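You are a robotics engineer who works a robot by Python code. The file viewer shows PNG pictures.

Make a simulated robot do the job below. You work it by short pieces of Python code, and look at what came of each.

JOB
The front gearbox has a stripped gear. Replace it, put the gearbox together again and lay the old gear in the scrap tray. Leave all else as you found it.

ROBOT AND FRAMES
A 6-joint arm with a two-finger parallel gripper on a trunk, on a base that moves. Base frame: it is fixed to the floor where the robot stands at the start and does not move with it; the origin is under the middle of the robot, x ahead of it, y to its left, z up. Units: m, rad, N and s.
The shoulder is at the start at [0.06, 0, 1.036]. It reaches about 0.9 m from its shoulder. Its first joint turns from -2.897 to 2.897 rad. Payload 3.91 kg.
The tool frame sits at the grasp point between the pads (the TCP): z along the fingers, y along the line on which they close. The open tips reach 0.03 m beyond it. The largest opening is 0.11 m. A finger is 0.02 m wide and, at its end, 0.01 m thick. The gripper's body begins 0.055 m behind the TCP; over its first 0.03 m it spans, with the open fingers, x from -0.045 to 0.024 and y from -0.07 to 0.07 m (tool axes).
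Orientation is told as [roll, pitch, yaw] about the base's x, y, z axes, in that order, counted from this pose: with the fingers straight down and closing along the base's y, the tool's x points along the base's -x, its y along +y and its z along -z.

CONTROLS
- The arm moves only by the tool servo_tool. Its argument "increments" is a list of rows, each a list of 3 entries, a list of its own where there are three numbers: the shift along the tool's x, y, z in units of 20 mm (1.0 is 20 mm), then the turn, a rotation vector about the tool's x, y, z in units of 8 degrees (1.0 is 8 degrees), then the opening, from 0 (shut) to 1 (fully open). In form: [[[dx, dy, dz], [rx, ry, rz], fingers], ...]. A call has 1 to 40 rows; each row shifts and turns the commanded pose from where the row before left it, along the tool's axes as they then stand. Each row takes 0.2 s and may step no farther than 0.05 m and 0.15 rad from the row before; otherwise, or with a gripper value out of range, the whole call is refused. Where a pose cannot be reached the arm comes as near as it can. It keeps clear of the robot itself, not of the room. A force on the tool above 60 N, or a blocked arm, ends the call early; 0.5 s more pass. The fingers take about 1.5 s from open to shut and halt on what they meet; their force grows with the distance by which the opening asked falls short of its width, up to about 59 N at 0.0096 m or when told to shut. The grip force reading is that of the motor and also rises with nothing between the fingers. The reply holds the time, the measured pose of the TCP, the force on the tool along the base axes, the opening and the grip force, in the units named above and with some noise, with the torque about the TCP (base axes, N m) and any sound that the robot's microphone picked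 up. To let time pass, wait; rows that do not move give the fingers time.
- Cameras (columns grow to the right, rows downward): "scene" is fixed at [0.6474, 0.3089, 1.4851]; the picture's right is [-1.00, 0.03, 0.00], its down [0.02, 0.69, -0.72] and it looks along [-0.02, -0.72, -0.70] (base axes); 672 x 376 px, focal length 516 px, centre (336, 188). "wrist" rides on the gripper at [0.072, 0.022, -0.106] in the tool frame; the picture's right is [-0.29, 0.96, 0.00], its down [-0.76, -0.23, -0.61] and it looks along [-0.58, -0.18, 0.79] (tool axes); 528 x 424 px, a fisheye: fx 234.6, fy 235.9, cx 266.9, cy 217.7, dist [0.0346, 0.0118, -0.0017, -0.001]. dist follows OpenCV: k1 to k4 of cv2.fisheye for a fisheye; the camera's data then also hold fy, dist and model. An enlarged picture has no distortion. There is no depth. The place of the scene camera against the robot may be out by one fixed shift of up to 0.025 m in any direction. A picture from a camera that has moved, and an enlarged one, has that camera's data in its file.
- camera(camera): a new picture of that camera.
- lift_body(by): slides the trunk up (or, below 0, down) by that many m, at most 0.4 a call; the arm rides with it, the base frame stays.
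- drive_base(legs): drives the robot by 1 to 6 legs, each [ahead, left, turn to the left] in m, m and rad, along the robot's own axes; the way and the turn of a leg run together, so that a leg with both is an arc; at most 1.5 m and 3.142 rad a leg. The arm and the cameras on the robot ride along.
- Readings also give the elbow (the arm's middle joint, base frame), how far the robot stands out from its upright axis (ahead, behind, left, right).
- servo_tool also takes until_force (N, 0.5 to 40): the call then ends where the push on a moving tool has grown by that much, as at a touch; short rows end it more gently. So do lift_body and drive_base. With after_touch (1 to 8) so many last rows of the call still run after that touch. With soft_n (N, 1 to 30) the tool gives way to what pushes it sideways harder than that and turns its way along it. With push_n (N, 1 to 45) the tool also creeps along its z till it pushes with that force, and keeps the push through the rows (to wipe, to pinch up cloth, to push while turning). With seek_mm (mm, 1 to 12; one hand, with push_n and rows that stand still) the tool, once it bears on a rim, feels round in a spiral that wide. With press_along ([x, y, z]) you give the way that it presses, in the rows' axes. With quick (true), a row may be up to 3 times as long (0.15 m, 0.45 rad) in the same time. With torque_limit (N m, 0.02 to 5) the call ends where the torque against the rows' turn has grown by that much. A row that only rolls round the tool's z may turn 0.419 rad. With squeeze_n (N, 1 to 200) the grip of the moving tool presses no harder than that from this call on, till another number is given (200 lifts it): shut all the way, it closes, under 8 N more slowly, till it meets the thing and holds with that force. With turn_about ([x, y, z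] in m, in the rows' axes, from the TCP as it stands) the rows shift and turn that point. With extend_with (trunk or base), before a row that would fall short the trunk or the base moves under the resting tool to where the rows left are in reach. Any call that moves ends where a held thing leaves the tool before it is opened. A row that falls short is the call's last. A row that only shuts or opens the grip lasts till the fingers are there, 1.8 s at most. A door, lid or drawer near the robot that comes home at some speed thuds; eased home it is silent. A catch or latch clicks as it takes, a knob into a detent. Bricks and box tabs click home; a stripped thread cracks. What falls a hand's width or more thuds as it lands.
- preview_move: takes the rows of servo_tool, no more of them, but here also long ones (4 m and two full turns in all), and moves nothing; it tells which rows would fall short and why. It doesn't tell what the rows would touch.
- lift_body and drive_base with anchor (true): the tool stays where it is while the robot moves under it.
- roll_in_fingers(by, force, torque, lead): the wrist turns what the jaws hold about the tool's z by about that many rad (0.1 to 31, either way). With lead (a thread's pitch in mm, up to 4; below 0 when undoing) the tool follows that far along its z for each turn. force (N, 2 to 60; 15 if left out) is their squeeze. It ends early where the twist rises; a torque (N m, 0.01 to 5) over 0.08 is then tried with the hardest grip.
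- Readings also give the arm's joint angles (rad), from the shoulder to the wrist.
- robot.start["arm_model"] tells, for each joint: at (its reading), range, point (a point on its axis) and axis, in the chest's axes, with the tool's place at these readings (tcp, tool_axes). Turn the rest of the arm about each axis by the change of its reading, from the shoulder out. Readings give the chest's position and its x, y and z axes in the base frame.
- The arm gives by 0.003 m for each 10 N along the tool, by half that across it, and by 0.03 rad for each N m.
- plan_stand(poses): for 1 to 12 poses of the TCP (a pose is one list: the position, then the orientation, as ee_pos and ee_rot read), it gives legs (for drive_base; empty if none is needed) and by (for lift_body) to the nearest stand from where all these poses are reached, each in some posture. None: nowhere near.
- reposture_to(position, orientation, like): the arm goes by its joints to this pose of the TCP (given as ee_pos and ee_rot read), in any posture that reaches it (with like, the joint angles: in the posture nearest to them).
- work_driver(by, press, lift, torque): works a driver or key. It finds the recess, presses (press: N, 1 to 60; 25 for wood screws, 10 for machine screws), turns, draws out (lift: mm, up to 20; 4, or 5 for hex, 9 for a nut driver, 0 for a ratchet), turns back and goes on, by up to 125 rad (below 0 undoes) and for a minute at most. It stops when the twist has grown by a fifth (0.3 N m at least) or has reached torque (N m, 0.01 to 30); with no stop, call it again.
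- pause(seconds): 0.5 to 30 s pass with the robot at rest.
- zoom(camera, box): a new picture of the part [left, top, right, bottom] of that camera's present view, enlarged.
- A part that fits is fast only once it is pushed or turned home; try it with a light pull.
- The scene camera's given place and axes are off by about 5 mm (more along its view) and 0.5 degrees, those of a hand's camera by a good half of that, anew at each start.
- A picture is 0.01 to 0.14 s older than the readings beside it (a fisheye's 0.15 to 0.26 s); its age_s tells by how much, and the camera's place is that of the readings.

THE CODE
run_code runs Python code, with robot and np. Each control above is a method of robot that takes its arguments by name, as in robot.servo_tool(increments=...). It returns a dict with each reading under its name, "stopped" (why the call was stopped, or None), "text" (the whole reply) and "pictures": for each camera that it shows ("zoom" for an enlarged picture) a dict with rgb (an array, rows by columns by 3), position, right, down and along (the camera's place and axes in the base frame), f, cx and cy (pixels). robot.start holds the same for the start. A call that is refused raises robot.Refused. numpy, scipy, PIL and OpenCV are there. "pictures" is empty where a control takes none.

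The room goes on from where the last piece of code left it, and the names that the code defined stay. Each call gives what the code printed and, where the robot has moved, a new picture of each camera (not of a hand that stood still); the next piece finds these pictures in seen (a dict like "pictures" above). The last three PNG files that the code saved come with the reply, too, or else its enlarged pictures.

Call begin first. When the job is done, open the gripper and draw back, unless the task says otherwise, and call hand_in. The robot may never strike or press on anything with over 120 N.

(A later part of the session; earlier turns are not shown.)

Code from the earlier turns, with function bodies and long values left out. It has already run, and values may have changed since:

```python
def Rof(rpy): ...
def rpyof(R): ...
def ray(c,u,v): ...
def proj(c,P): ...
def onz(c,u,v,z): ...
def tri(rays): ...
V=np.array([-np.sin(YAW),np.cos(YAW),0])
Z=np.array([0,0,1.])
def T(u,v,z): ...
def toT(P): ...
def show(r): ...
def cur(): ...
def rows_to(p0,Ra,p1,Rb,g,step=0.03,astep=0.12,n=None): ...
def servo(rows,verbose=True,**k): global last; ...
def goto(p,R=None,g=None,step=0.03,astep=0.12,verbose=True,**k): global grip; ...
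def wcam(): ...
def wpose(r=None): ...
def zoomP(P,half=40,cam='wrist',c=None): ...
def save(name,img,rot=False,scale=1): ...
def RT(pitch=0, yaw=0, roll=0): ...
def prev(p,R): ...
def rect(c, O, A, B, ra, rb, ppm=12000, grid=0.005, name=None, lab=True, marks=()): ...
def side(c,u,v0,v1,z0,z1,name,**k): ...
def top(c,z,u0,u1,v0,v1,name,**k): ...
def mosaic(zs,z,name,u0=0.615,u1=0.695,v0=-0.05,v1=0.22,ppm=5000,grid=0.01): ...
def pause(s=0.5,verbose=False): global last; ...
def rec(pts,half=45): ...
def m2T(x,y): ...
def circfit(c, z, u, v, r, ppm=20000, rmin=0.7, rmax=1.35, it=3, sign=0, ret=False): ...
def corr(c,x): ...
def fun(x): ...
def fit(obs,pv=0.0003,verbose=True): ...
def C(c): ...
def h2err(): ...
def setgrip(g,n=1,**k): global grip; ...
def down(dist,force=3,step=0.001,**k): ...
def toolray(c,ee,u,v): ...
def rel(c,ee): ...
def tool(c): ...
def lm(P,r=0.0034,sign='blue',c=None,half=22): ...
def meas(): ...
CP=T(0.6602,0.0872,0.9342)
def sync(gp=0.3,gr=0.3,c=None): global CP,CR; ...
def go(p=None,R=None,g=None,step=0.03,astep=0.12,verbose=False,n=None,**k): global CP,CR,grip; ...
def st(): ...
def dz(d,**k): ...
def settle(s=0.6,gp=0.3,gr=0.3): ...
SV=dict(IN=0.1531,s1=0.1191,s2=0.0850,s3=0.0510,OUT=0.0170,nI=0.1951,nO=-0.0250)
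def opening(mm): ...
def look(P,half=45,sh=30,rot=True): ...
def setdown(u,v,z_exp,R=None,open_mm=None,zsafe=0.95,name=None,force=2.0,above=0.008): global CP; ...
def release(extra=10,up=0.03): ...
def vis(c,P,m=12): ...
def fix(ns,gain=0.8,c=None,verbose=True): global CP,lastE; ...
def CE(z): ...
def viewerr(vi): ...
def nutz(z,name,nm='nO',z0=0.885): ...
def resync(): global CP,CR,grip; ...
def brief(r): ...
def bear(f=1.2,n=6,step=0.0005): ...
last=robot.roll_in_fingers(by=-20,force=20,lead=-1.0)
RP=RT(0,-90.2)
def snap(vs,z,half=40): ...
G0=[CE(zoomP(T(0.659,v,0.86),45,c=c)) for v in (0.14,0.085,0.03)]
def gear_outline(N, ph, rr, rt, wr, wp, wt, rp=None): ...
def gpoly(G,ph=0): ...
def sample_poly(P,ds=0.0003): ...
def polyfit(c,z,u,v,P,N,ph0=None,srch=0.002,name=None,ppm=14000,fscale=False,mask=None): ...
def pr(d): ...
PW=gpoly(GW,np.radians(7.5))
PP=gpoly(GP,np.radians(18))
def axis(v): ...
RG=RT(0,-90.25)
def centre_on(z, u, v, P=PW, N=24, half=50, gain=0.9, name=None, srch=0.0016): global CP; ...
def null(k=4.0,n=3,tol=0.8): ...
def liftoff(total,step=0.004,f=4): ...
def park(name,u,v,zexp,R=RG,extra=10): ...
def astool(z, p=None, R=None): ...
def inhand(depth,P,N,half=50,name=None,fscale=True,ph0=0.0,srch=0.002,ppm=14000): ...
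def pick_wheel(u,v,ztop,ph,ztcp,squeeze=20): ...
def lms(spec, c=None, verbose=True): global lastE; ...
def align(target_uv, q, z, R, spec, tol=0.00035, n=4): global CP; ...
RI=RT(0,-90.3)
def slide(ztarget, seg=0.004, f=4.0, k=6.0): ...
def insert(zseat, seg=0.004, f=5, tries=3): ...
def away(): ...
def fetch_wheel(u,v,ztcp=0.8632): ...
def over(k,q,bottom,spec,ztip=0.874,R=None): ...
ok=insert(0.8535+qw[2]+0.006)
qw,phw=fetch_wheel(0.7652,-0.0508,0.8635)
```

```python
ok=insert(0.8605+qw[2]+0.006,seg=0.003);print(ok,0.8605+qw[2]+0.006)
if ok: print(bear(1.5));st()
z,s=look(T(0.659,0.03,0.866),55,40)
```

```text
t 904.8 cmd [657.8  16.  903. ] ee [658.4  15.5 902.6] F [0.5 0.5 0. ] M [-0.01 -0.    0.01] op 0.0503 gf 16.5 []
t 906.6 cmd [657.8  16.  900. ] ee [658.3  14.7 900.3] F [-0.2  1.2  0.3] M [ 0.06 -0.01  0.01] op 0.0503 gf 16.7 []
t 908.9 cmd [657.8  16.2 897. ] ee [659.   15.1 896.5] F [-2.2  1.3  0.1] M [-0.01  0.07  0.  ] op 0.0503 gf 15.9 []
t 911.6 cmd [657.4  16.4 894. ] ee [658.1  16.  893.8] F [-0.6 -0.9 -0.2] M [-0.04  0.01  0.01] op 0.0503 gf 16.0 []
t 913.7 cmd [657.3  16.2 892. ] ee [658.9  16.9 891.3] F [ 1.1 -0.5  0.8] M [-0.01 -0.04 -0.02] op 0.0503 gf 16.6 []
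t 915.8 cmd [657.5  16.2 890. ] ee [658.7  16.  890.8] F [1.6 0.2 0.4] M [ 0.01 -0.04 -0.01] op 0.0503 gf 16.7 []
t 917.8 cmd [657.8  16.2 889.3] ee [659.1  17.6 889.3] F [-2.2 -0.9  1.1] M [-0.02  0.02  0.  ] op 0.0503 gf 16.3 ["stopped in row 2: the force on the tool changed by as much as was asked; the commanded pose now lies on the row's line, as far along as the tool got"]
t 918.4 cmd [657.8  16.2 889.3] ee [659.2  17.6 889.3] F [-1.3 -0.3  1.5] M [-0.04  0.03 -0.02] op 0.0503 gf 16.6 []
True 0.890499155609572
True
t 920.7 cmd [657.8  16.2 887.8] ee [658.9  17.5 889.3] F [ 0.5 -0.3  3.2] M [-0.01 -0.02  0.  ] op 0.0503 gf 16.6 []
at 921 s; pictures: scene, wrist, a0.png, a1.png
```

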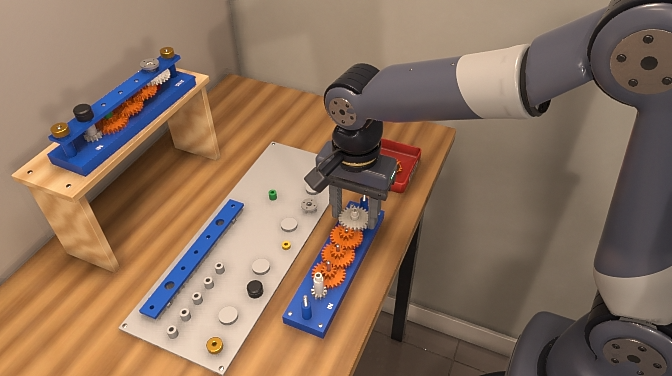

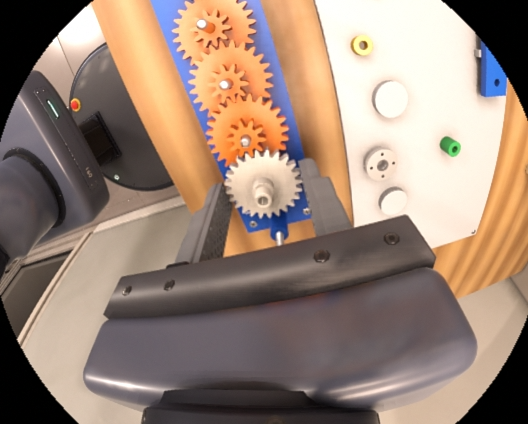

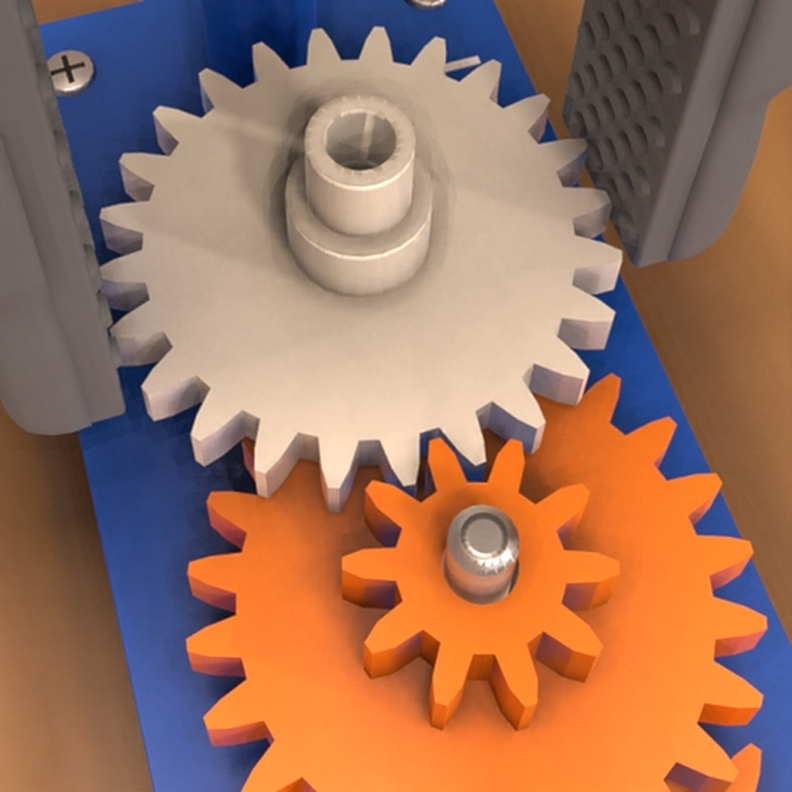

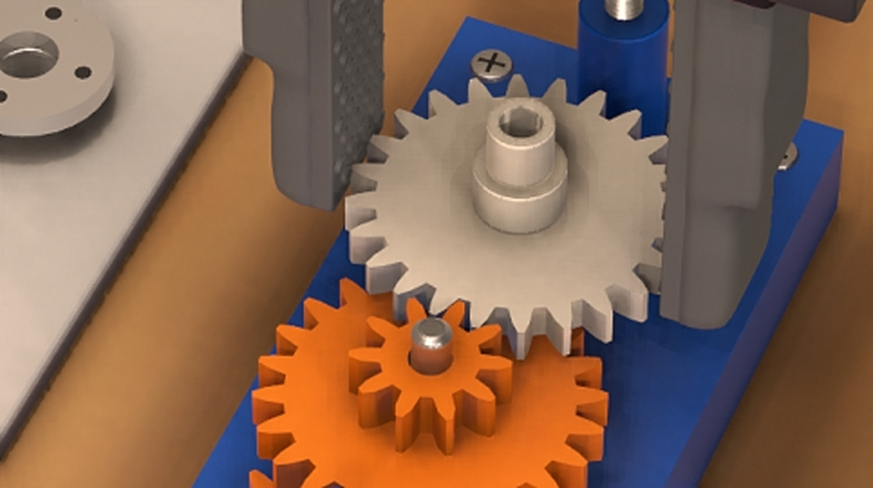

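```python
_sp=sample_poly
def circ(r,n=48):
    th=np.linspace(0,2*np.pi,n,endpoint=False);return r*np.c_[np.cos(th),np.sin(th)]
def sample_poly(P,ds=0.0003):
    pts,ns=_sp(P,ds)
    if len(P)==98:   # two circles joined by a seam: drop the seam
        a,b=_sp(P[:48],ds),_sp(P[49:97],ds);return np.vstack([a[0],b[0]]),np.vstack([a[1],b[1]])
    return pts,ns
def ring(r1,r2):
    a,b=circ(r1),circ(r2);return np.vstack([a,a[:1],b,b[:1]])
away();print(sync(0.5,0.3))
go(T(0.7505,0.086,0.945),RG,g=opening(26));go(T(0.7505,0.086,0.88),RG,step=0.015);c=settle(0.6,0.5,0.4)
z=C(zoomP(T(0.7505,0.086,0.834),22,c=c))
print(circfit(z,0.834,0.7505,0.086,0.0033,sign=1),circfit(z,0.834,0.7505,0.086,0.007,sign=0))
PS=ring(0.0033,0.0068)
pr(polyfit(z,0.834,0.7505,0.086,PS,0,name='a0.png',ppm=30000,srch=0.003,fscale=True))
```

```text
t 921.9 cmd [657.8  16.2 887.8] ee [659.1  15.8 888.2] F [ 0.  -0.3  0.2] M [-0.01 -0.03  0.01] op 0.0604 gf 0.1 []
(array([ 1.4777, -0.5261, -0.5247]), array([0.0066, 0.0039, 0.0033]))
(np.float64(0.750503334980586), np.float64(0.08744001091579479), np.float64(0.0031623739881356176), np.float64(4.22780154871263e-05)) (np.float64(0.7505142708120632), np.float64(0.08749341974983078), np.float64(0.006950752274229903), np.float64(2.5338712237056395e-05))
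{'u': 750.519, 'v': 87.347, 'ph': 0.222, 'sc': 1.008, 'q': 0.685}
at 929 s; pictures: scene, wrist, a0.png
```

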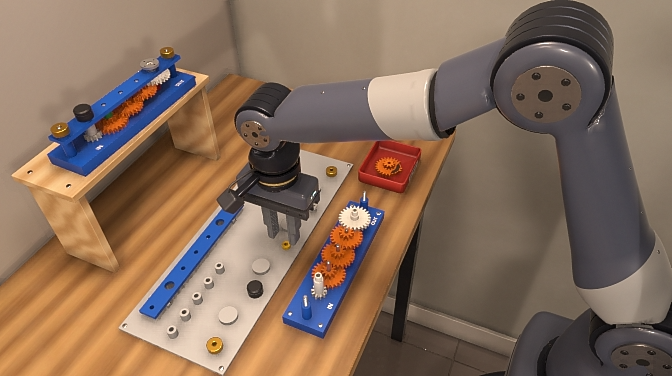

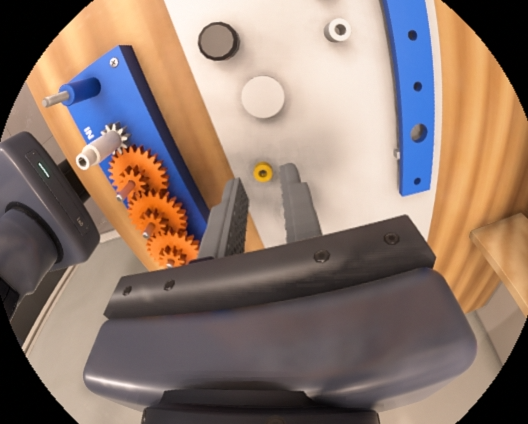

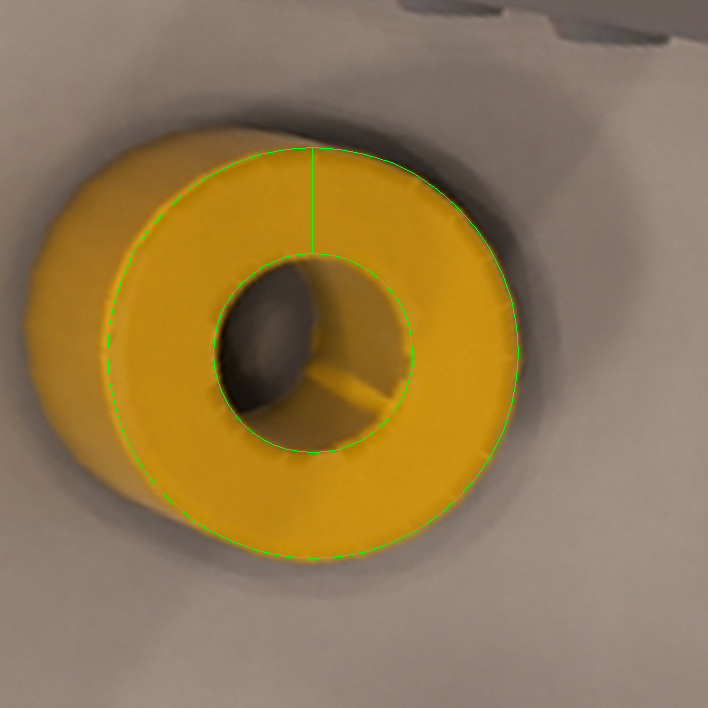

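```python
PS=ring(0.0032,0.00695)
def pick_round(u,v,ztop,P,ztcp,R=RG,N=0,squeeze=12,half=25):
    go(T(u,v,ztcp+0.02),R,step=0.01);pause(0.6);c=wcam();sync(0.3,0.3,c)
    centre_on(ztop,u,v,P,N,half=half,srch=0.0028)
    go(T(u,v,ztcp),R,step=0.004,until_force=4);pause(0.6);st()
    f=centre_on(ztop,u,v,P,N,half=half,srch=0.002);go(T(u,v,ztcp),R);pause(0.5)
    setgrip(0.0,squeeze_n=squeeze,verbose=False);pause(0.8);st()
    zz=0.6*tool(wcam())[0][2]+0.2*last['ee_pos'][2]+0.2*CP[2]
    dz(0.004,step=0.002,until_force=4);dz(0.03,step=0.01);pause(0.6);st()
    print('depth of top',zz-ztop);return zz-ztop
dep=pick_round(0.7505,0.0872,0.834,PS,0.8595)
qs,_=inhand(dep,PS,0,half=22,name='a2.png',fscale=False,ppm=30000)
inhand(dep,PS,0,half=22,fscale=True,ppm=30000)
go(np.r_[CP[:2],0.945],step=0.02)
over('s2',qs,qs[2]+0.007,['Ps1','BIN'])
z,s=look(T(0.659,0.085,0.875),35,30)
```

```text
{'u': 750.501, 'v': 87.59, 'ph': 1.152, 'sc': 1.0, 'q': 0.879}
fix [0.58 0.48 0.13]
t 931.8 cmd [750.5  87.2 859.5] ee [750.1  86.1 859.2] F [ 0.1 -0.1  0.2] M [ 0.    0.01 -0.01] op 0.0256 gf 0.1 []
{'u': 748.889, 'v': 87.681, 'ph': -0.429, 'sc': 1.0, 'q': 0.857}
fix [-0.52 -0.53 -0.24]
t 934.8 cmd [750.5  87.2 859.5] ee [750.4  85.9 860. ] F [0.6 0.1 1.7] M [ 0.   -0.03  0.02] op 0.0132 gf 12.9 []
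t 937.6 cmd [750.5  87.2 893.5] ee [751.4  85.6 894. ] F [-0.1  0.1 -0.1] M [ 0.02 -0.   -0.01] op 0.0132 gf 13.2 []
depth of top 0.02586386262110274
in hand (tool mm) [-0.28  0.24 25.86] phase -0.33 q 0.59
in hand (tool mm) [-1.5  -0.18 27.95] phase -0.57 q 0.61
 [ph -0.40 q 0.88] Ps1[-0.11  0.96]; [r 3.25] BIN[0.15 0.8 ];
  off by [-0.33 -1.22] z 924.9 rot [ 0.03 -0.18  0.11]
 [ph -0.38 q 0.89] Ps1[-0.05 -0.02]; [r 3.23] BIN[ 0.22 -0.25];
  off by [-0.43  0.06] z 923.5 rot [-0.12 -0.18  0.13]
 [ph -0.50 q 0.88] Ps1[-0.56  0.56]; [r 3.21] BIN[-0.2   0.07];
  off by [-0.46 -0.42] z 908.7 rot [ 0.   -0.13  0.05]
 [ph -0.51 q 0.88] Ps1[-0.59  0.54]; [r 3.21] BIN[-0.23  0.06];
  off by [-0.44 -0.4 ] z 908.7 rot [ 0.01 -0.13  0.05]
 [ph -0.44 q 0.87] Ps1[-0.19  0.59]; [r 3.23] BIN[0.12 0.37];
  off by [0.24 0.11] z 909.5 rot [ 0.04 -0.15  0.02]
at 947 s; pictures: scene, wrist, a2.png, a0.png, a1.png
```

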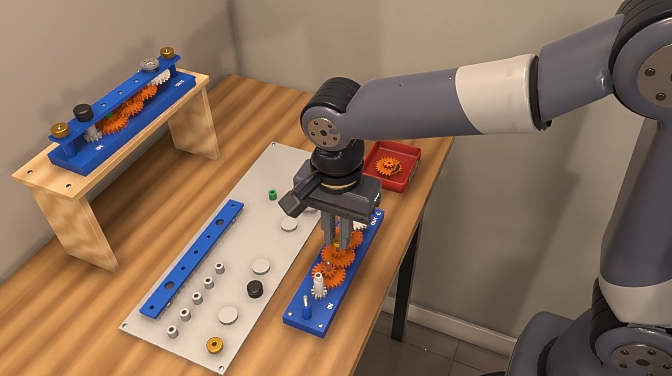

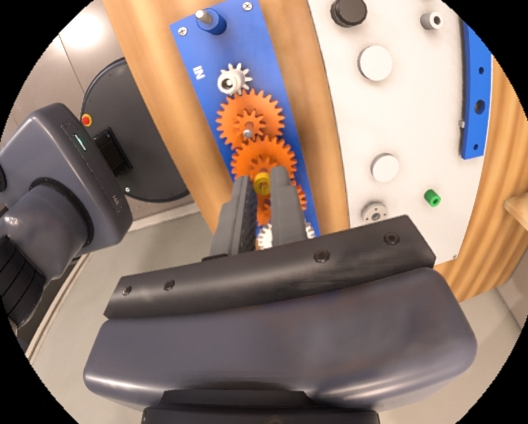

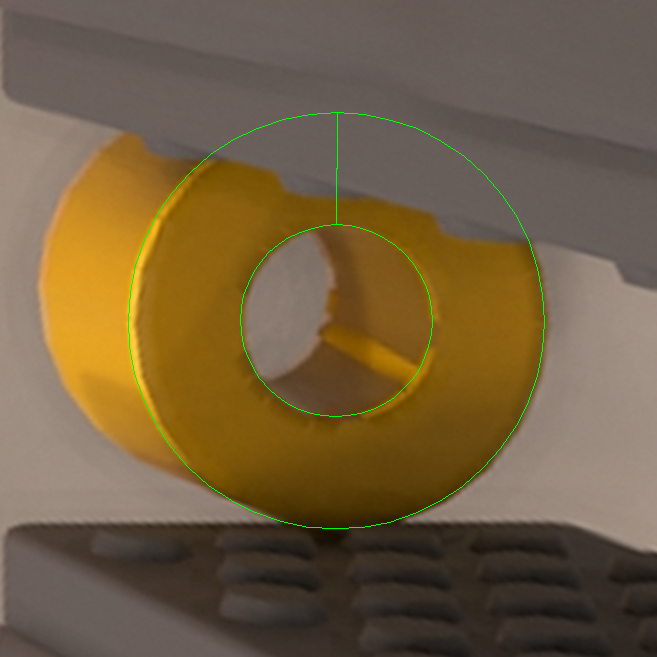

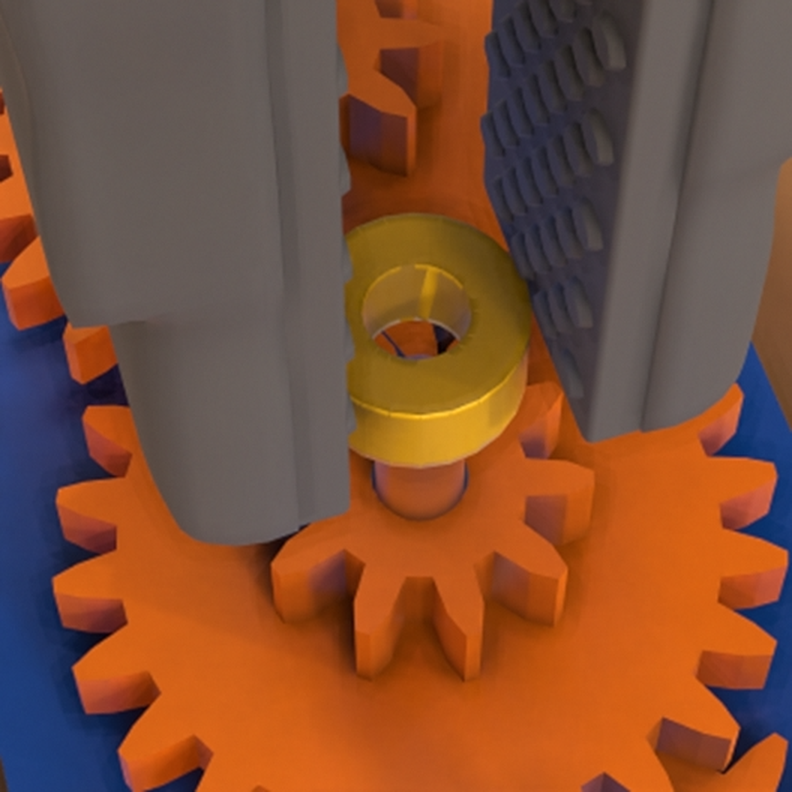

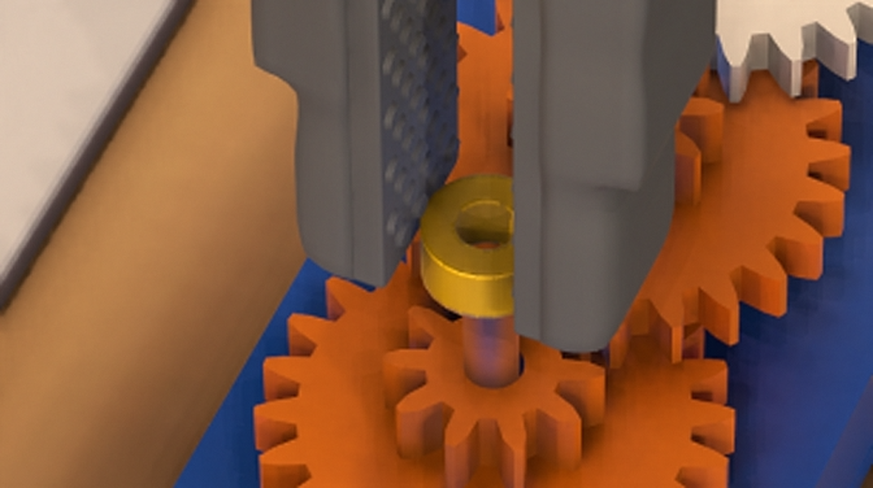

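```python
ok=insert(0.8605+qs[2]+0.007,seg=0.003,f=4);print(ok,0.8605+qs[2]+0.007)
if ok: print(bear(1.5));st()
z,s=look(T(0.659,0.085,0.866),35,30)
```

```text
t 948.8 cmd [660.2  86.6 905.9] ee [659.3  85.1 905.7] F [ 0.2  0.2 -0. ] M [0.02 0.01 0.02] op 0.0132 gf 13.5 []
t 950.4 cmd [660.2  86.6 902.9] ee [660.1  86.  903.4] F [-0.6 -0.7  0.2] M [-0.01  0.05 -0.01] op 0.0132 gf 13.3 []
t 951.9 cmd [660.2  86.6 899.9] ee [660.   85.3 900.4] F [-1.2 -1.1  0.9] M [-0.04  0.05  0.03] op 0.0132 gf 13.1 []
t 954.4 cmd [660.   86.4 896.9] ee [659.4  84.6 894.3] F [-1.2 -0.5  0. ] M [-0.01  0.02 -0.03] op 0.0132 gf 13.1 []
t 956.8 cmd [659.8  86.4 894.9] ee [659.4  83.6 894.7] F [-1.8  0.8  0.2] M [0.02 0.07 0.01] op 0.0132 gf 13.0 []
t 958.9 cmd [659.5  86.5 892.9] ee [660.8  86.2 892.9] F [-0.2 -0.4  1.6] M [ 0.   -0.03 -0.01] op 0.0132 gf 12.7 []
t 960.2 cmd [659.5  86.5 891.4] ee [660.5  85.8 892.8] F [-0.4  1.1  3.5] M [0.05 0.02 0.01] op 0.0132 gf 13.8 []
True 0.8933638626211028
True
t 960.2 cmd [659.5  86.5 891.4] ee [660.5  85.8 892.8] F [-0.4  1.1  3.5] M [0.05 0.02 0.01] op 0.0132 gf 13.8 []
at 960 s; pictures: scene, wrist, a0.png, a1.png
```

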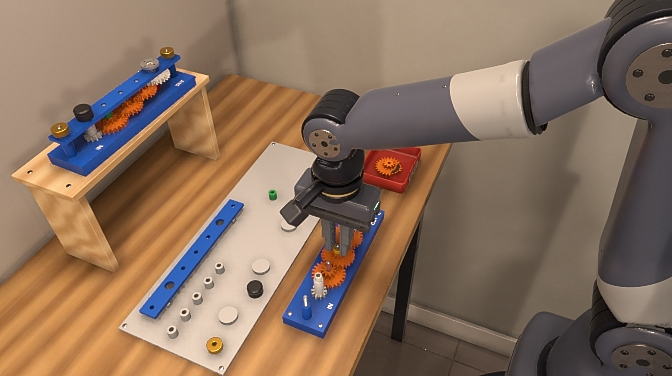

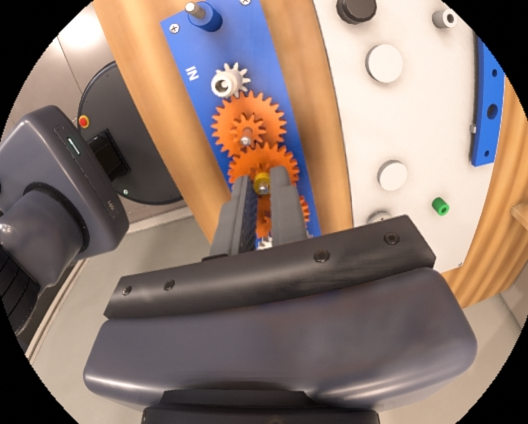

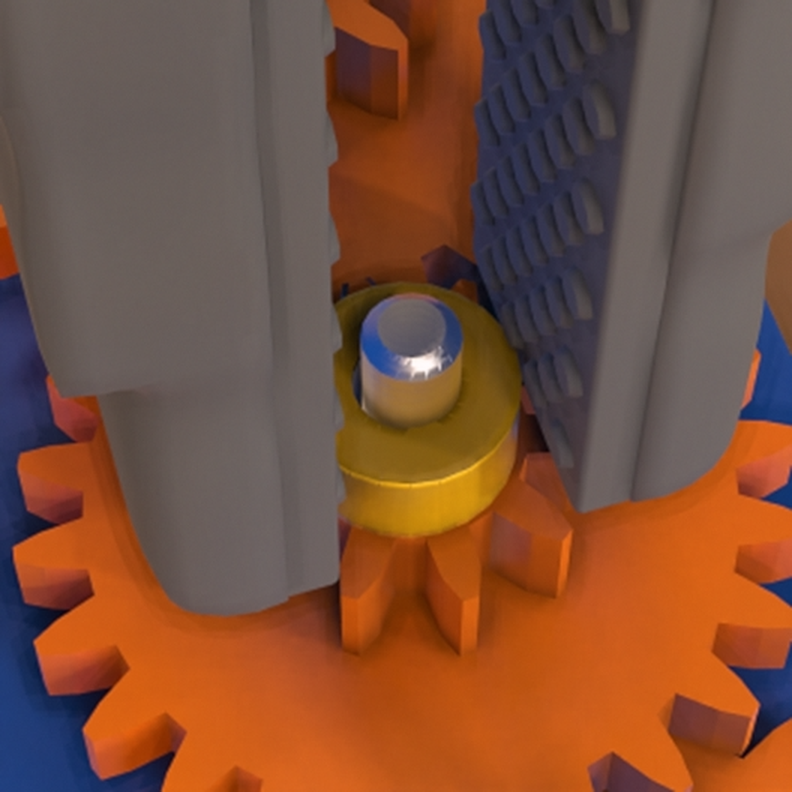

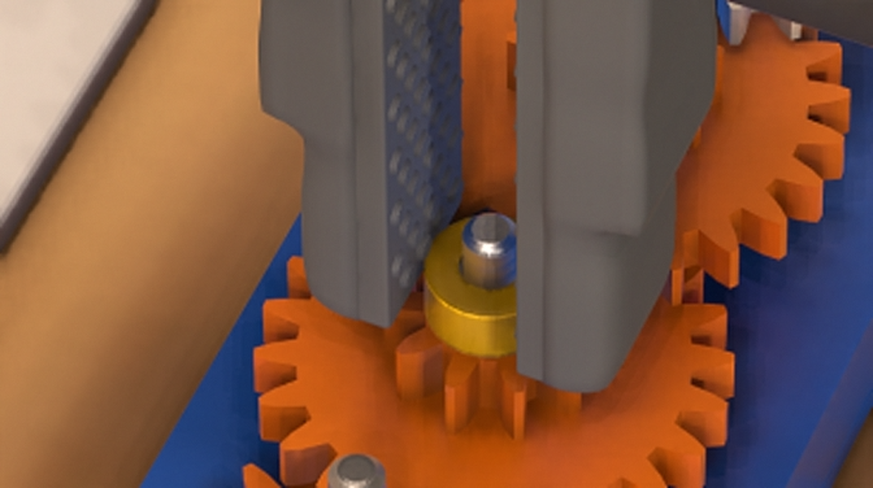

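```python
dz(0.0008);away();print(sync(0.5,0.3))
go(T(0.8225,-0.005,0.945),RG,g=opening(26));go(T(0.8225,-0.005,0.89),RG,step=0.015);c=settle(0.6,0.5,0.4)
z=C(zoomP(T(0.8225,-0.005,0.841),22,c=c));f=polyfit(z,0.841,0.8225,-0.005,PS,0,ppm=20000,srch=0.0036);pr(f)
assert f['q']>0.5
dep=pick_round(f['u'],f['v'],0.841,PS,0.8605)
qs,_=inhand(dep,PS,0,half=22,name='a2.png',fscale=False,ppm=30000)
go(np.r_[CP[:2],0.945],step=0.02)
over('s1',qs,qs[2]+0.014,['PIN','BIN','tnI'])
z,s=look(T(0.659,0.119,0.875),35,30)
```

```text
t 961.5 cmd [659.5  86.5 892.2] ee [660.   85.2 890.5] F [-0.4  0.3  0.4] M [ 0.02 -0.02 -0.01] op 0.0229 gf 0.1 []
(array([-1.512 , -0.9536, -0.6798]), array([-0.0003, -0.0028,  0.0007]))
{'u': 823.481, 'v': -3.204, 'ph': 1.757, 'sc': 1.0, 'q': 0.659}
{'u': 822.425, 'v': -4.849, 'ph': 0.033, 'sc': 1.0, 'q': 0.73}
fix [1.16 0.78 0.05]
t 972.3 cmd [823.5  -3.2 860.5] ee [823.2  -6.  859.3] F [ 0.  -0.1 -0.4] M [-0.04  0.01  0.03] op 0.0263 gf 0.0 []
{'u': 822.902, 'v': -3.277, 'ph': -0.122, 'sc': 1.0, 'q': 0.693}
fix [-0.48 -0.26 -0.22]
t 975.4 cmd [823.5  -3.2 860.5] ee [822.9  -6.  859.5] F [ 0.  -0.2  0.2] M [0.01 0.04 0.01] op 0.0131 gf 12.9 []
t 978.2 cmd [823.5  -3.2 894.5] ee [821.8  -6.1 893.2] F [ 0.2 -0.1 -0. ] M [-0.02  0.01  0.04] op 0.0131 gf 12.9 []
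depth of top 0.01883679794451021
in hand (tool mm) [ 1.22  0.14 18.84] phase 0.13 q 0.5
 [ph 0.04 q 0.70] PIN[-0.44  0.56]; [r 3.23] BIN[-0.42  0.55]; [q 0.99] tnI[-0.7   0.58];
  off by [-0.4 -0.8] z 923.8 rot [0.19 0.16 0.05]
 [ph 0.05 q 0.71] PIN[0.9  0.63]; [r 3.18] BIN[1.13 0.87]; [q 0.97] tnI[0.84 0.2 ];
  off by [ 0.23 -0.2 ] z 921.4 rot [0.03 0.27 0.07]
 [ph 0.16 q 0.70] PIN[1.36 1.08]; [r 3.51] BIN[-0.03 -0.82]X; [q 0.99] tnI[1.16 1.08];
  off by [0.09 0.2 ] z 909.2 rot [0.02 0.24 0.05]
at 987 s; pictures: scene, wrist, a2.png, a0.png, a1.png
```

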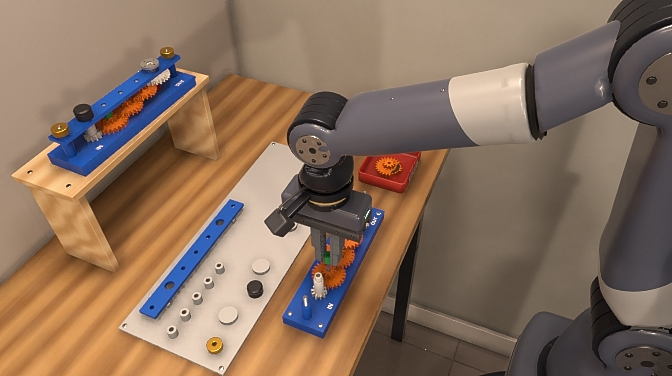

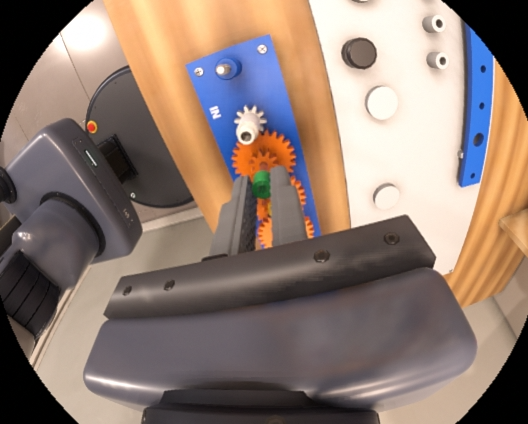

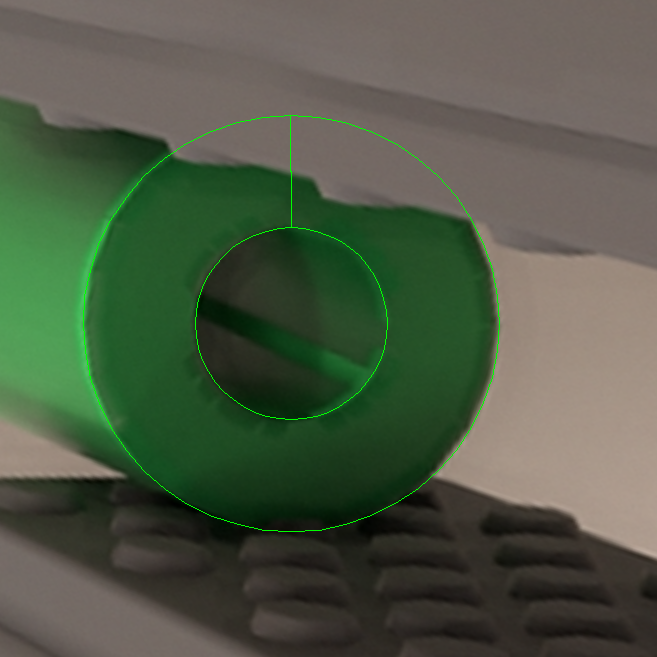

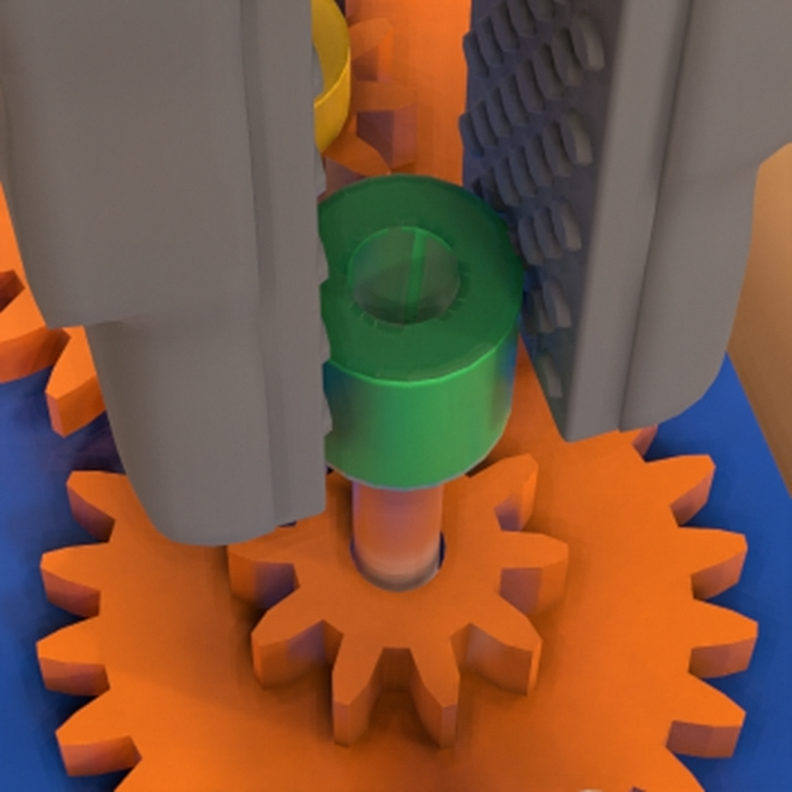

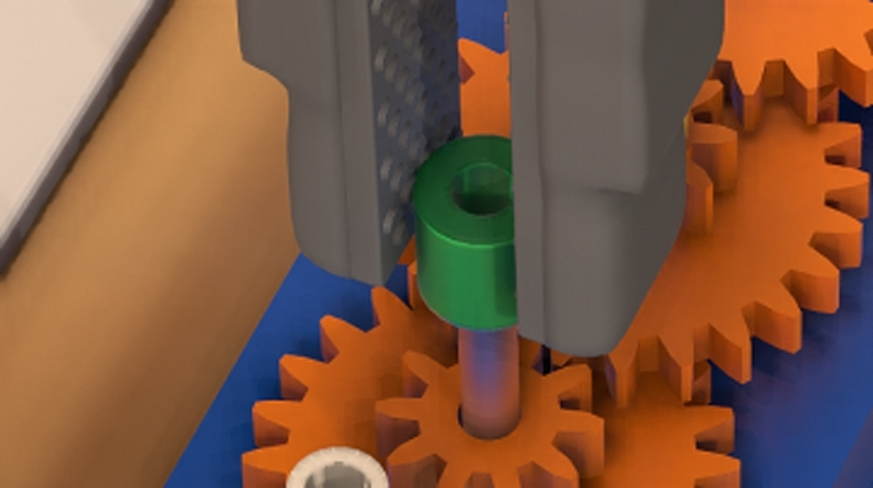

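```python
ok=insert(0.8535+qs[2]+0.014,seg=0.003,f=4);print(ok,0.8535+qs[2]+0.014)
if ok: print(bear(1.5));st()
z,s=look(T(0.659,0.119,0.866),35,30)
```

```text
t 988.8 cmd [659.6 119.3 905.8] ee [660.7 118.8 904.6] F [-0.8 -0.6  0.6] M [-0.02 -0.03  0.02] op 0.0131 gf 12.5 []
t 991.3 cmd [659.4 119.2 902.8] ee [660.8 117.9 901.6] F [ 0.4  0.  -0.5] M [ 0.01 -0.02  0.04] op 0.0131 gf 12.5 []
t 992.8 cmd [659.4 119.2 899.8] ee [659.8 117.4 900.2] F [-0.3 -0.1  0.1] M [0.01 0.05 0.03] op 0.0131 gf 12.9 []
t 994.5 cmd [659.4 119.2 896.8] ee [659.8 117.8 897.5] F [ 0.  -0.1  0.2] M [-0.    0.01 -0.04] op 0.0131 gf 13.1 []
t 996.0 cmd [659.4 119.2 893.8] ee [659.9 116.9 892.3] F [-1.2  0.1 -0.6] M [ 0.01  0.02 -0.02] op 0.0131 gf 13.2 []
t 998.6 cmd [659.2 119.2 890.8] ee [659.6 118.5 889.3] F [-0.3 -0.1 -0.3] M [ 0.01 -0.    0.02] op 0.0131 gf 13.3 []
t 1000.4 cmd [659.2 119.2 887.8] ee [659.5 116.9 886.6] F [-1.3 -0.5  0.6] M [-0.03  0.05  0.  ] op 0.0131 gf 12.9 []
t 1002.3 cmd [659.  119.1 886.4] ee [659.1 116.8 886.4] F [0.1 0.  1.2] M [ 0.01 -0.04 -0.02] op 0.0131 gf 12.8 ["stopped in row 3: the force on the tool changed by as much as was asked; the commanded pose now lies on the row's line, as far along as the tool got"]
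t 1002.8 cmd [659.  119.1 886.4] ee [659.3 116.6 886.4] F [0.1 0.6 1.4] M [-0.03  0.01  0.  ] op 0.0131 gf 13.0 []
True 0.8863367979445103
True
t 1003.6 cmd [659.  119.1 885.9] ee [659.4 116.5 886.4] F [-1.5  1.1  1.6] M [0.06 0.03 0.02] op 0.0131 gf 12.8 []
at 1004 s; pictures: scene, wrist, a0.png, a1.png
```

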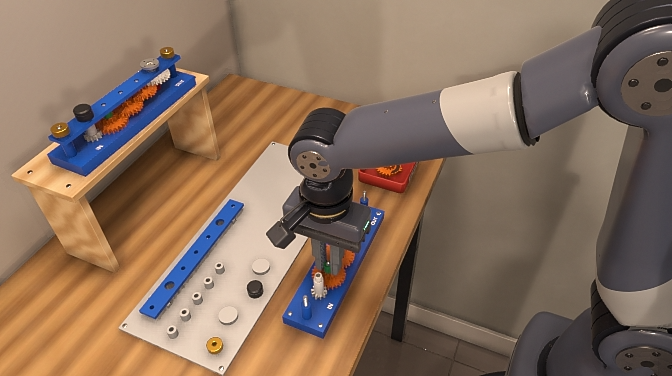

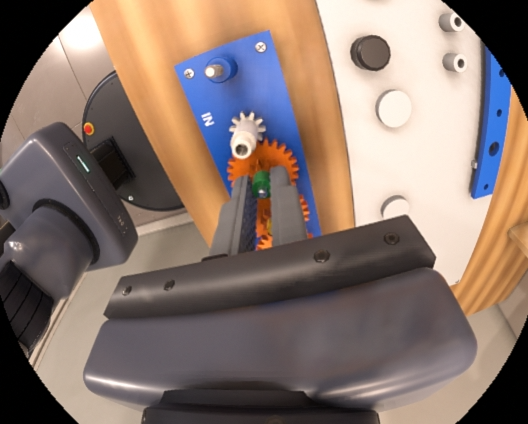

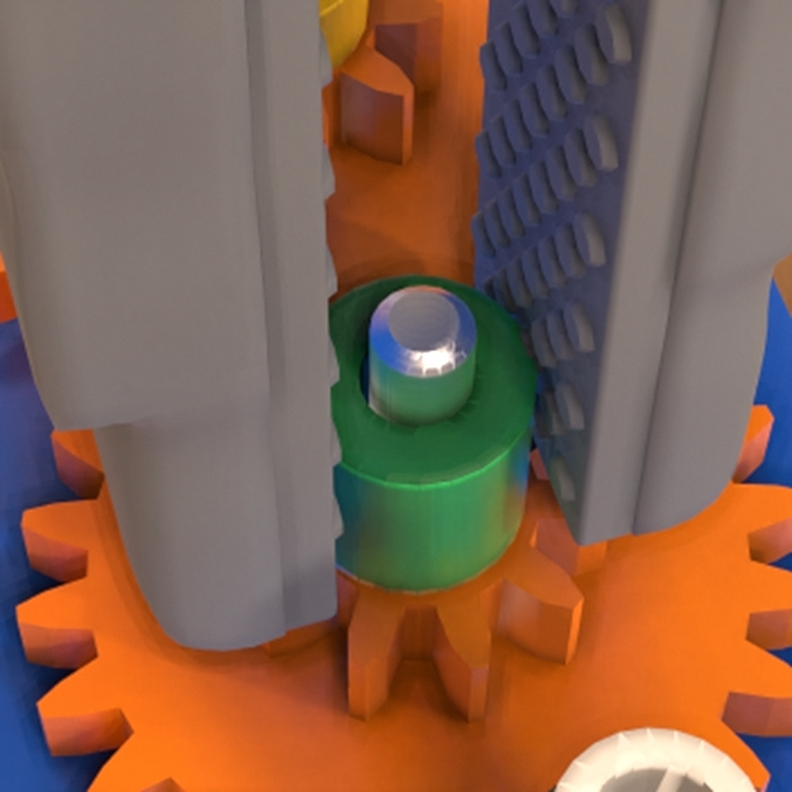

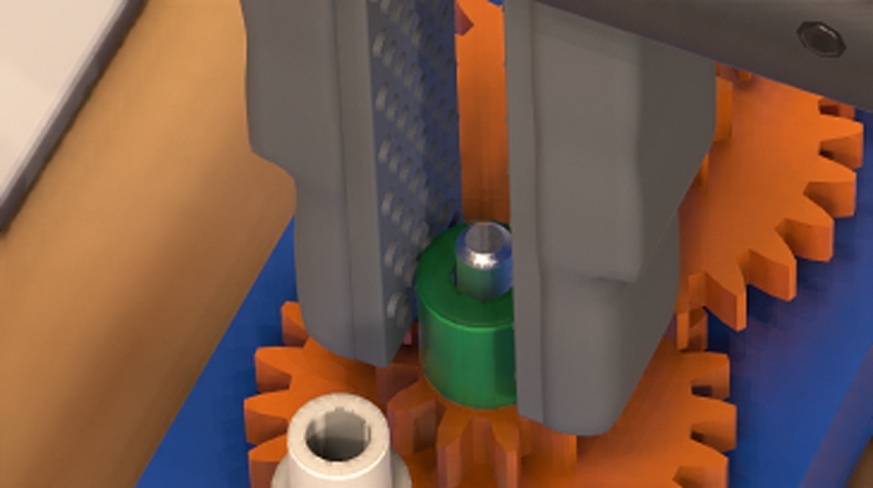

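```python
away();print(sync(0.5,0.3))
go(T(0.66,0.04,0.95),RT(0,-90),g=opening(70));c=settle();fix(['sSE','sNE'],c=c)
G1=[CE(zoomP(T(0.659,v,0.86),45,c=c)) for v in (0.14,0.085,0.03)]
for g,z,k,P,N in [(2,0.8665,'OUT',PW,24),(2,0.8675,'s3',PP,10),(1,0.8525,'s2',PW,24),(1,0.8605,'s2',PP,10),(0,0.8455,'s1',PW,24),(0,0.8535,'s1',PP,10),(0,0.8465,'IN',PP,10)]:
    pr(polyfit(G1[g],z,axis(SV[k]),SV[k],P,N,fscale=True))
save('a0.png',np.vstack([np.hstack([np.rot90(z['rgb'],2) for z in G]) for G in (G0,G1)]))
go(T(0.871,0.160,0.95),RP,g=opening(40));go(T(0.871,0.160,0.885),RP,step=0.015);c=settle(0.6,0.5,0.4)
def plate_holes(c,z,u0,v0,ang=0,conv=C,offs=(0.034,0,-0.034,0.1091)):
    out=[]
    for o in offs:
        P=T(u0+o*ang,v0+o,z)
        if not vis(conv(c),P,8): continue
        c0=conv(c); zz=conv(zoomP(P,22,c=c0))
        f=polyfit(zz,z,u0+o*ang,v0+o,circ(0.00354),0,srch=0.0028,ppm=20000)
        u,v,r,res=circfit(zz,z,f['u'],f['v'],0.00354,sign=0,rmin=0.9,rmax=1.12,it=1)
        out.append((o,f['u'],f['v'],f['q'],r,res))
    out=np.array(out);print(np.round(out*[1000,1000,1000,1,1000,1000],2));return out
ho=plate_holes(c,0.8395,0.871,0.160,0.004)
z=C(zoomP(T(0.871,0.16,0.84),60,c=c));top(z,0.8395,0.84,0.90,0.11,0.22,'a1.png',ppm=9000);
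```

```text
t 1004.7 cmd [659.  119.1 885.9] ee [659.6 118.3 884.9] F [-0.   0.4  0.3] M [0.   0.04 0.01] op 0.0233 gf 0.0 []
(array([ 0.23  , -0.1614, -0.8186]), array([-0.0034, -0.0012,  0.0011]))
 sSE[-0.03 -0.36] sNE[ 0.01 -0.27] fix [-0.01  0.63 -0.06]
{'u': 659.378, 'v': 17.422, 'ph': 0.101, 'sc': 1.004, 'q': 0.88}
{'u': 659.356, 'v': 51.554, 'ph': 0.081, 'sc': 1.006, 'q': 0.917}
{'u': 659.463, 'v': 84.865, 'ph': -0.099, 'sc': 1.003, 'q': 0.721}
{'u': 659.482, 'v': 84.9, 'ph': -0.094, 'sc': 1.004, 'q': 0.813}
{'u': 659.586, 'v': 119.402, 'ph': -0.445, 'sc': 1.005, 'q': 0.683}
{'u': 659.622, 'v': 119.402, 'ph': -0.428, 'sc': 1.004, 'q': 0.673}
{'u': 659.907, 'v': 153.247, 'ph': 0.022, 'sc': 1.014, 'q': 0.778}
[[ 34.   870.99 194.28   0.79   3.58   0.01]
 [  0.   870.8  159.96   0.72   3.58   0.02]
 [-34.   870.55 125.69   0.75   3.57   0.02]
 [109.1  871.48 269.92   0.95   3.48   0.01]]
at 1013 s; pictures: scene, wrist, a0.png, a1.png
```

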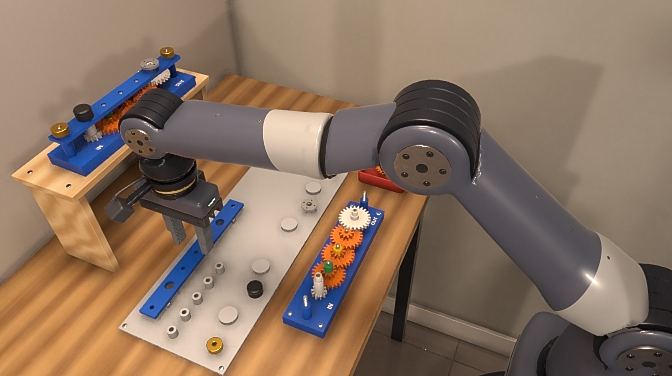

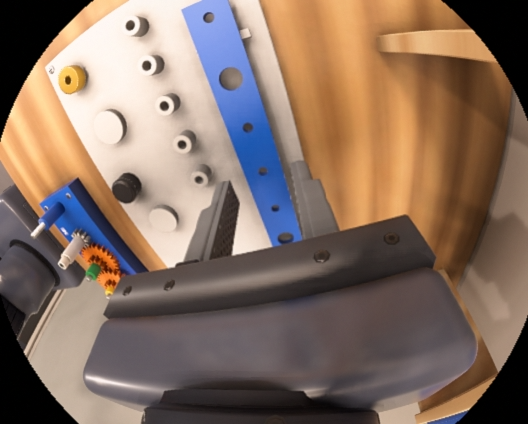

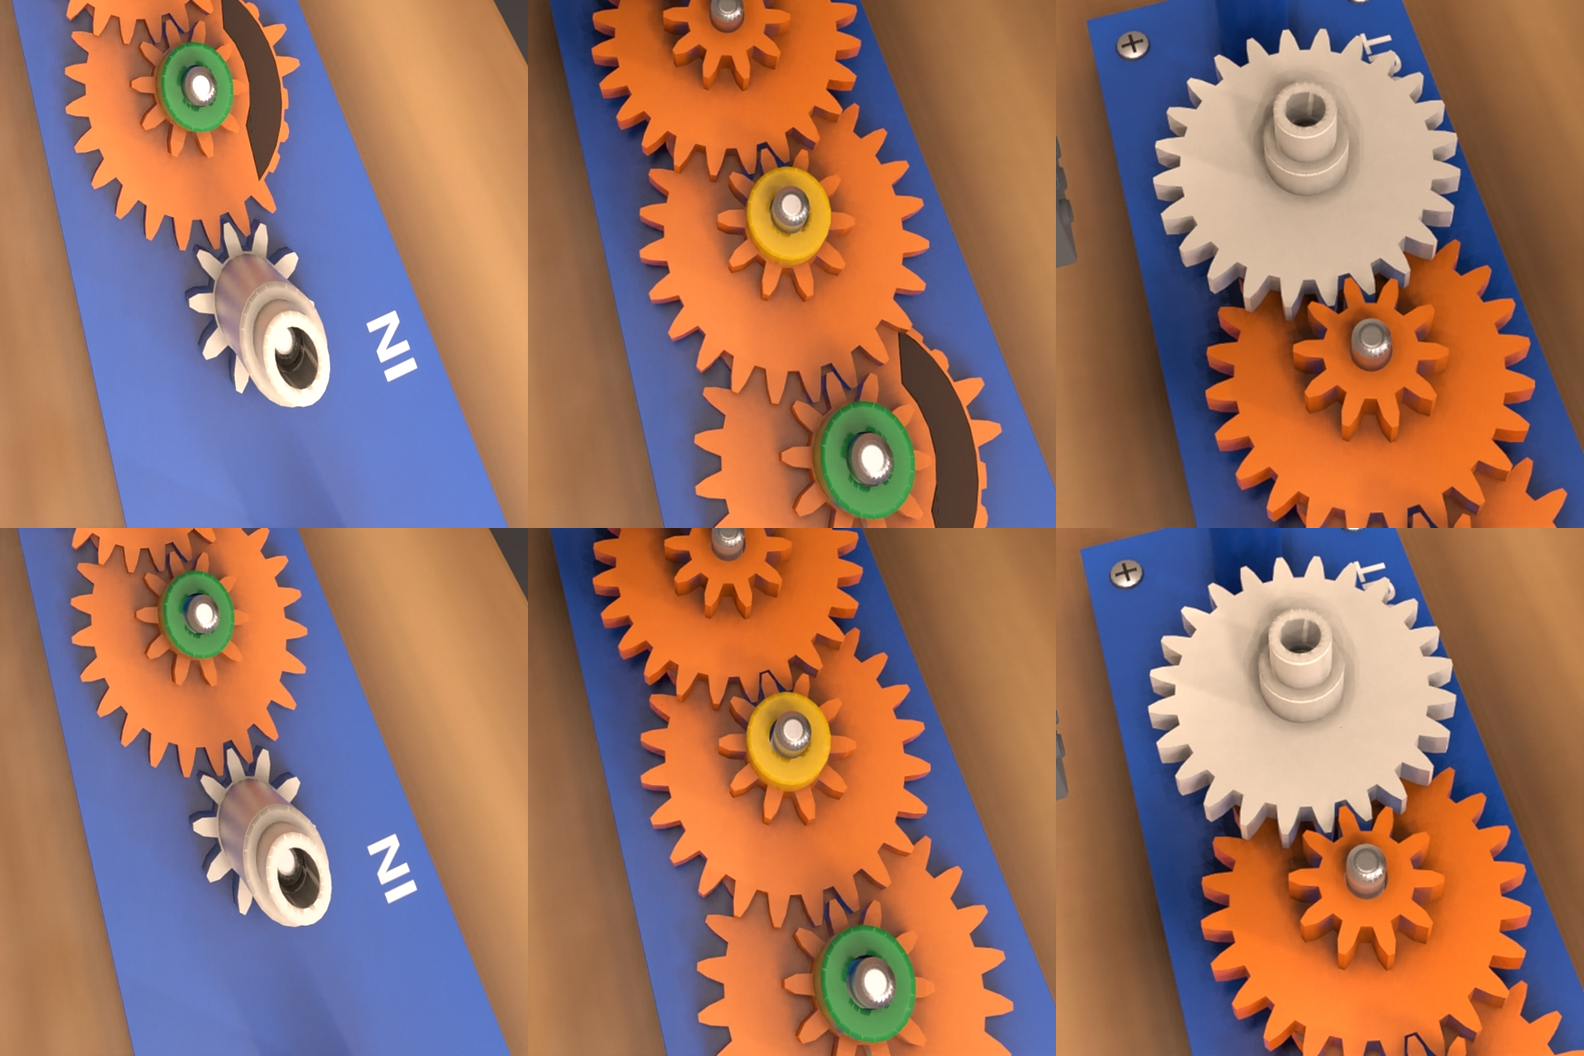

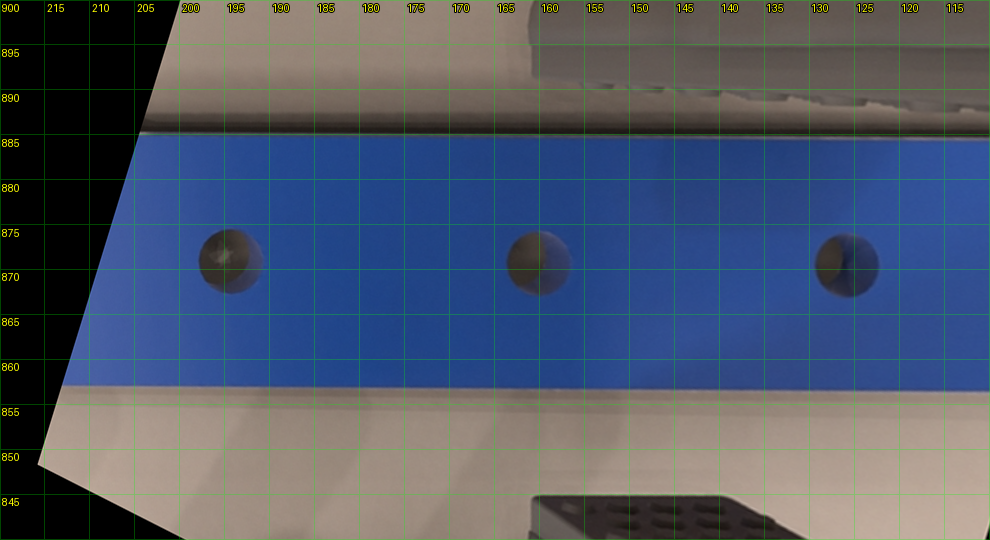

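```python
pp2=T(0.871,0.1606,0.8618);RP2=RT(0,-90.33)
go(pp2+Z*0.008,RP2,step=0.005,until_force=4);go(pp2,RP2,step=0.003,until_force=4);pause(0.6);st()
c=wcam();ho=plate_holes(c,0.8405,0.871,0.1606,0.006);p,R=tool(c)
sc=(ho[0,2]-ho[2,2])/0.068;o=C(c)['position'];Q=o+(T(ho[1,1],ho[1,2],0.8405)-o)/sc
print('hole 2 from the hand',toT(Q-p)*1000,sc)
d=(Q-p);d[2]=0
if np.linalg.norm(d)>0.0005: go(CP+0.8*d);pause(0.5)
setgrip(0.0,squeeze_n=25,verbose=False);pause(0.8);st()
dz(0.004,step=0.002,until_force=5);dz(0.04,step=0.01);pause(0.6);st()
def plate_inhand(depth=0.0215):
    c=wcam();pn=T(0.66,0.1,0.9);Rn=RT(0,-90);conv=lambda z: astool(z,pn,Rn)
    ho=plate_holes(c,0.9-depth,0.66,0.1,0.0,conv=conv)
    A=np.polyfit(ho[:,0],ho[:,2],1);B=np.polyfit(ho[:,0],ho[:,1],1);sc=A[0]
    o=conv(c)['position'];Q=o+(T(B[1],A[1],0.9-depth)-o)/sc;q=Rn.T@(Q-pn)
    print('centre in hand',q*1000,'slope',B[0],'scale',sc,'res',(np.polyval(A,ho[:,0])-ho[:,2])*1000)
    return q,B[0]
qpl,slope=plate_inhand()
```

```text
t 1016.2 cmd [871.  160.6 861.8] ee [869.3 158.1 860.2] F [ 0.2 -0.3 -0.6] M [-0.01  0.03  0.03] op 0.04 gf 0.1 []
[[ 34.   870.77 195.58   0.82   3.52   0.01]
 [  0.   870.67 161.88   0.75   3.52   0.02]
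 [-34.   870.57 128.31   0.71   3.5    0.02]
 [109.1  870.96 270.01   0.79   3.44   0.01]]
hole 2 from the hand [ -0.249   -0.0396 -21.5613] 0.9893071897590504
t 1018.8 cmd [871.  160.6 861.8] ee [871.  157.9 861.5] F [ 0.  -0.1 -0.1] M [ 0.07  0.02 -0.01] op 0.0274 gf 20.5 []
t 1021.6 cmd [871.  160.6 905.8] ee [870.4 158.6 904.5] F [ 0.   0.2 -0.5] M [0.05 0.02 0.01] op 0.0274 gf 21.4 []
[[ 34.   659.97 134.53   0.88   3.55   0.01]
 [  0.   660.05 100.45   0.78   3.56   0.02]
 [-34.   660.13  66.33   0.86   3.55   0.02]
 [109.1  659.78 209.65   0.83   3.45   0.01]]
centre in hand [ 0.5277  0.0827 21.3214] slope -0.0024544233301598945 scale 1.00137333575676 res [-0.0547 -0.0253  0.048   0.032 ]
at 1022 s; pictures: scene, wrist, 1702_zoom.png, 1703_zoom.png, 1704_zoom.png
```

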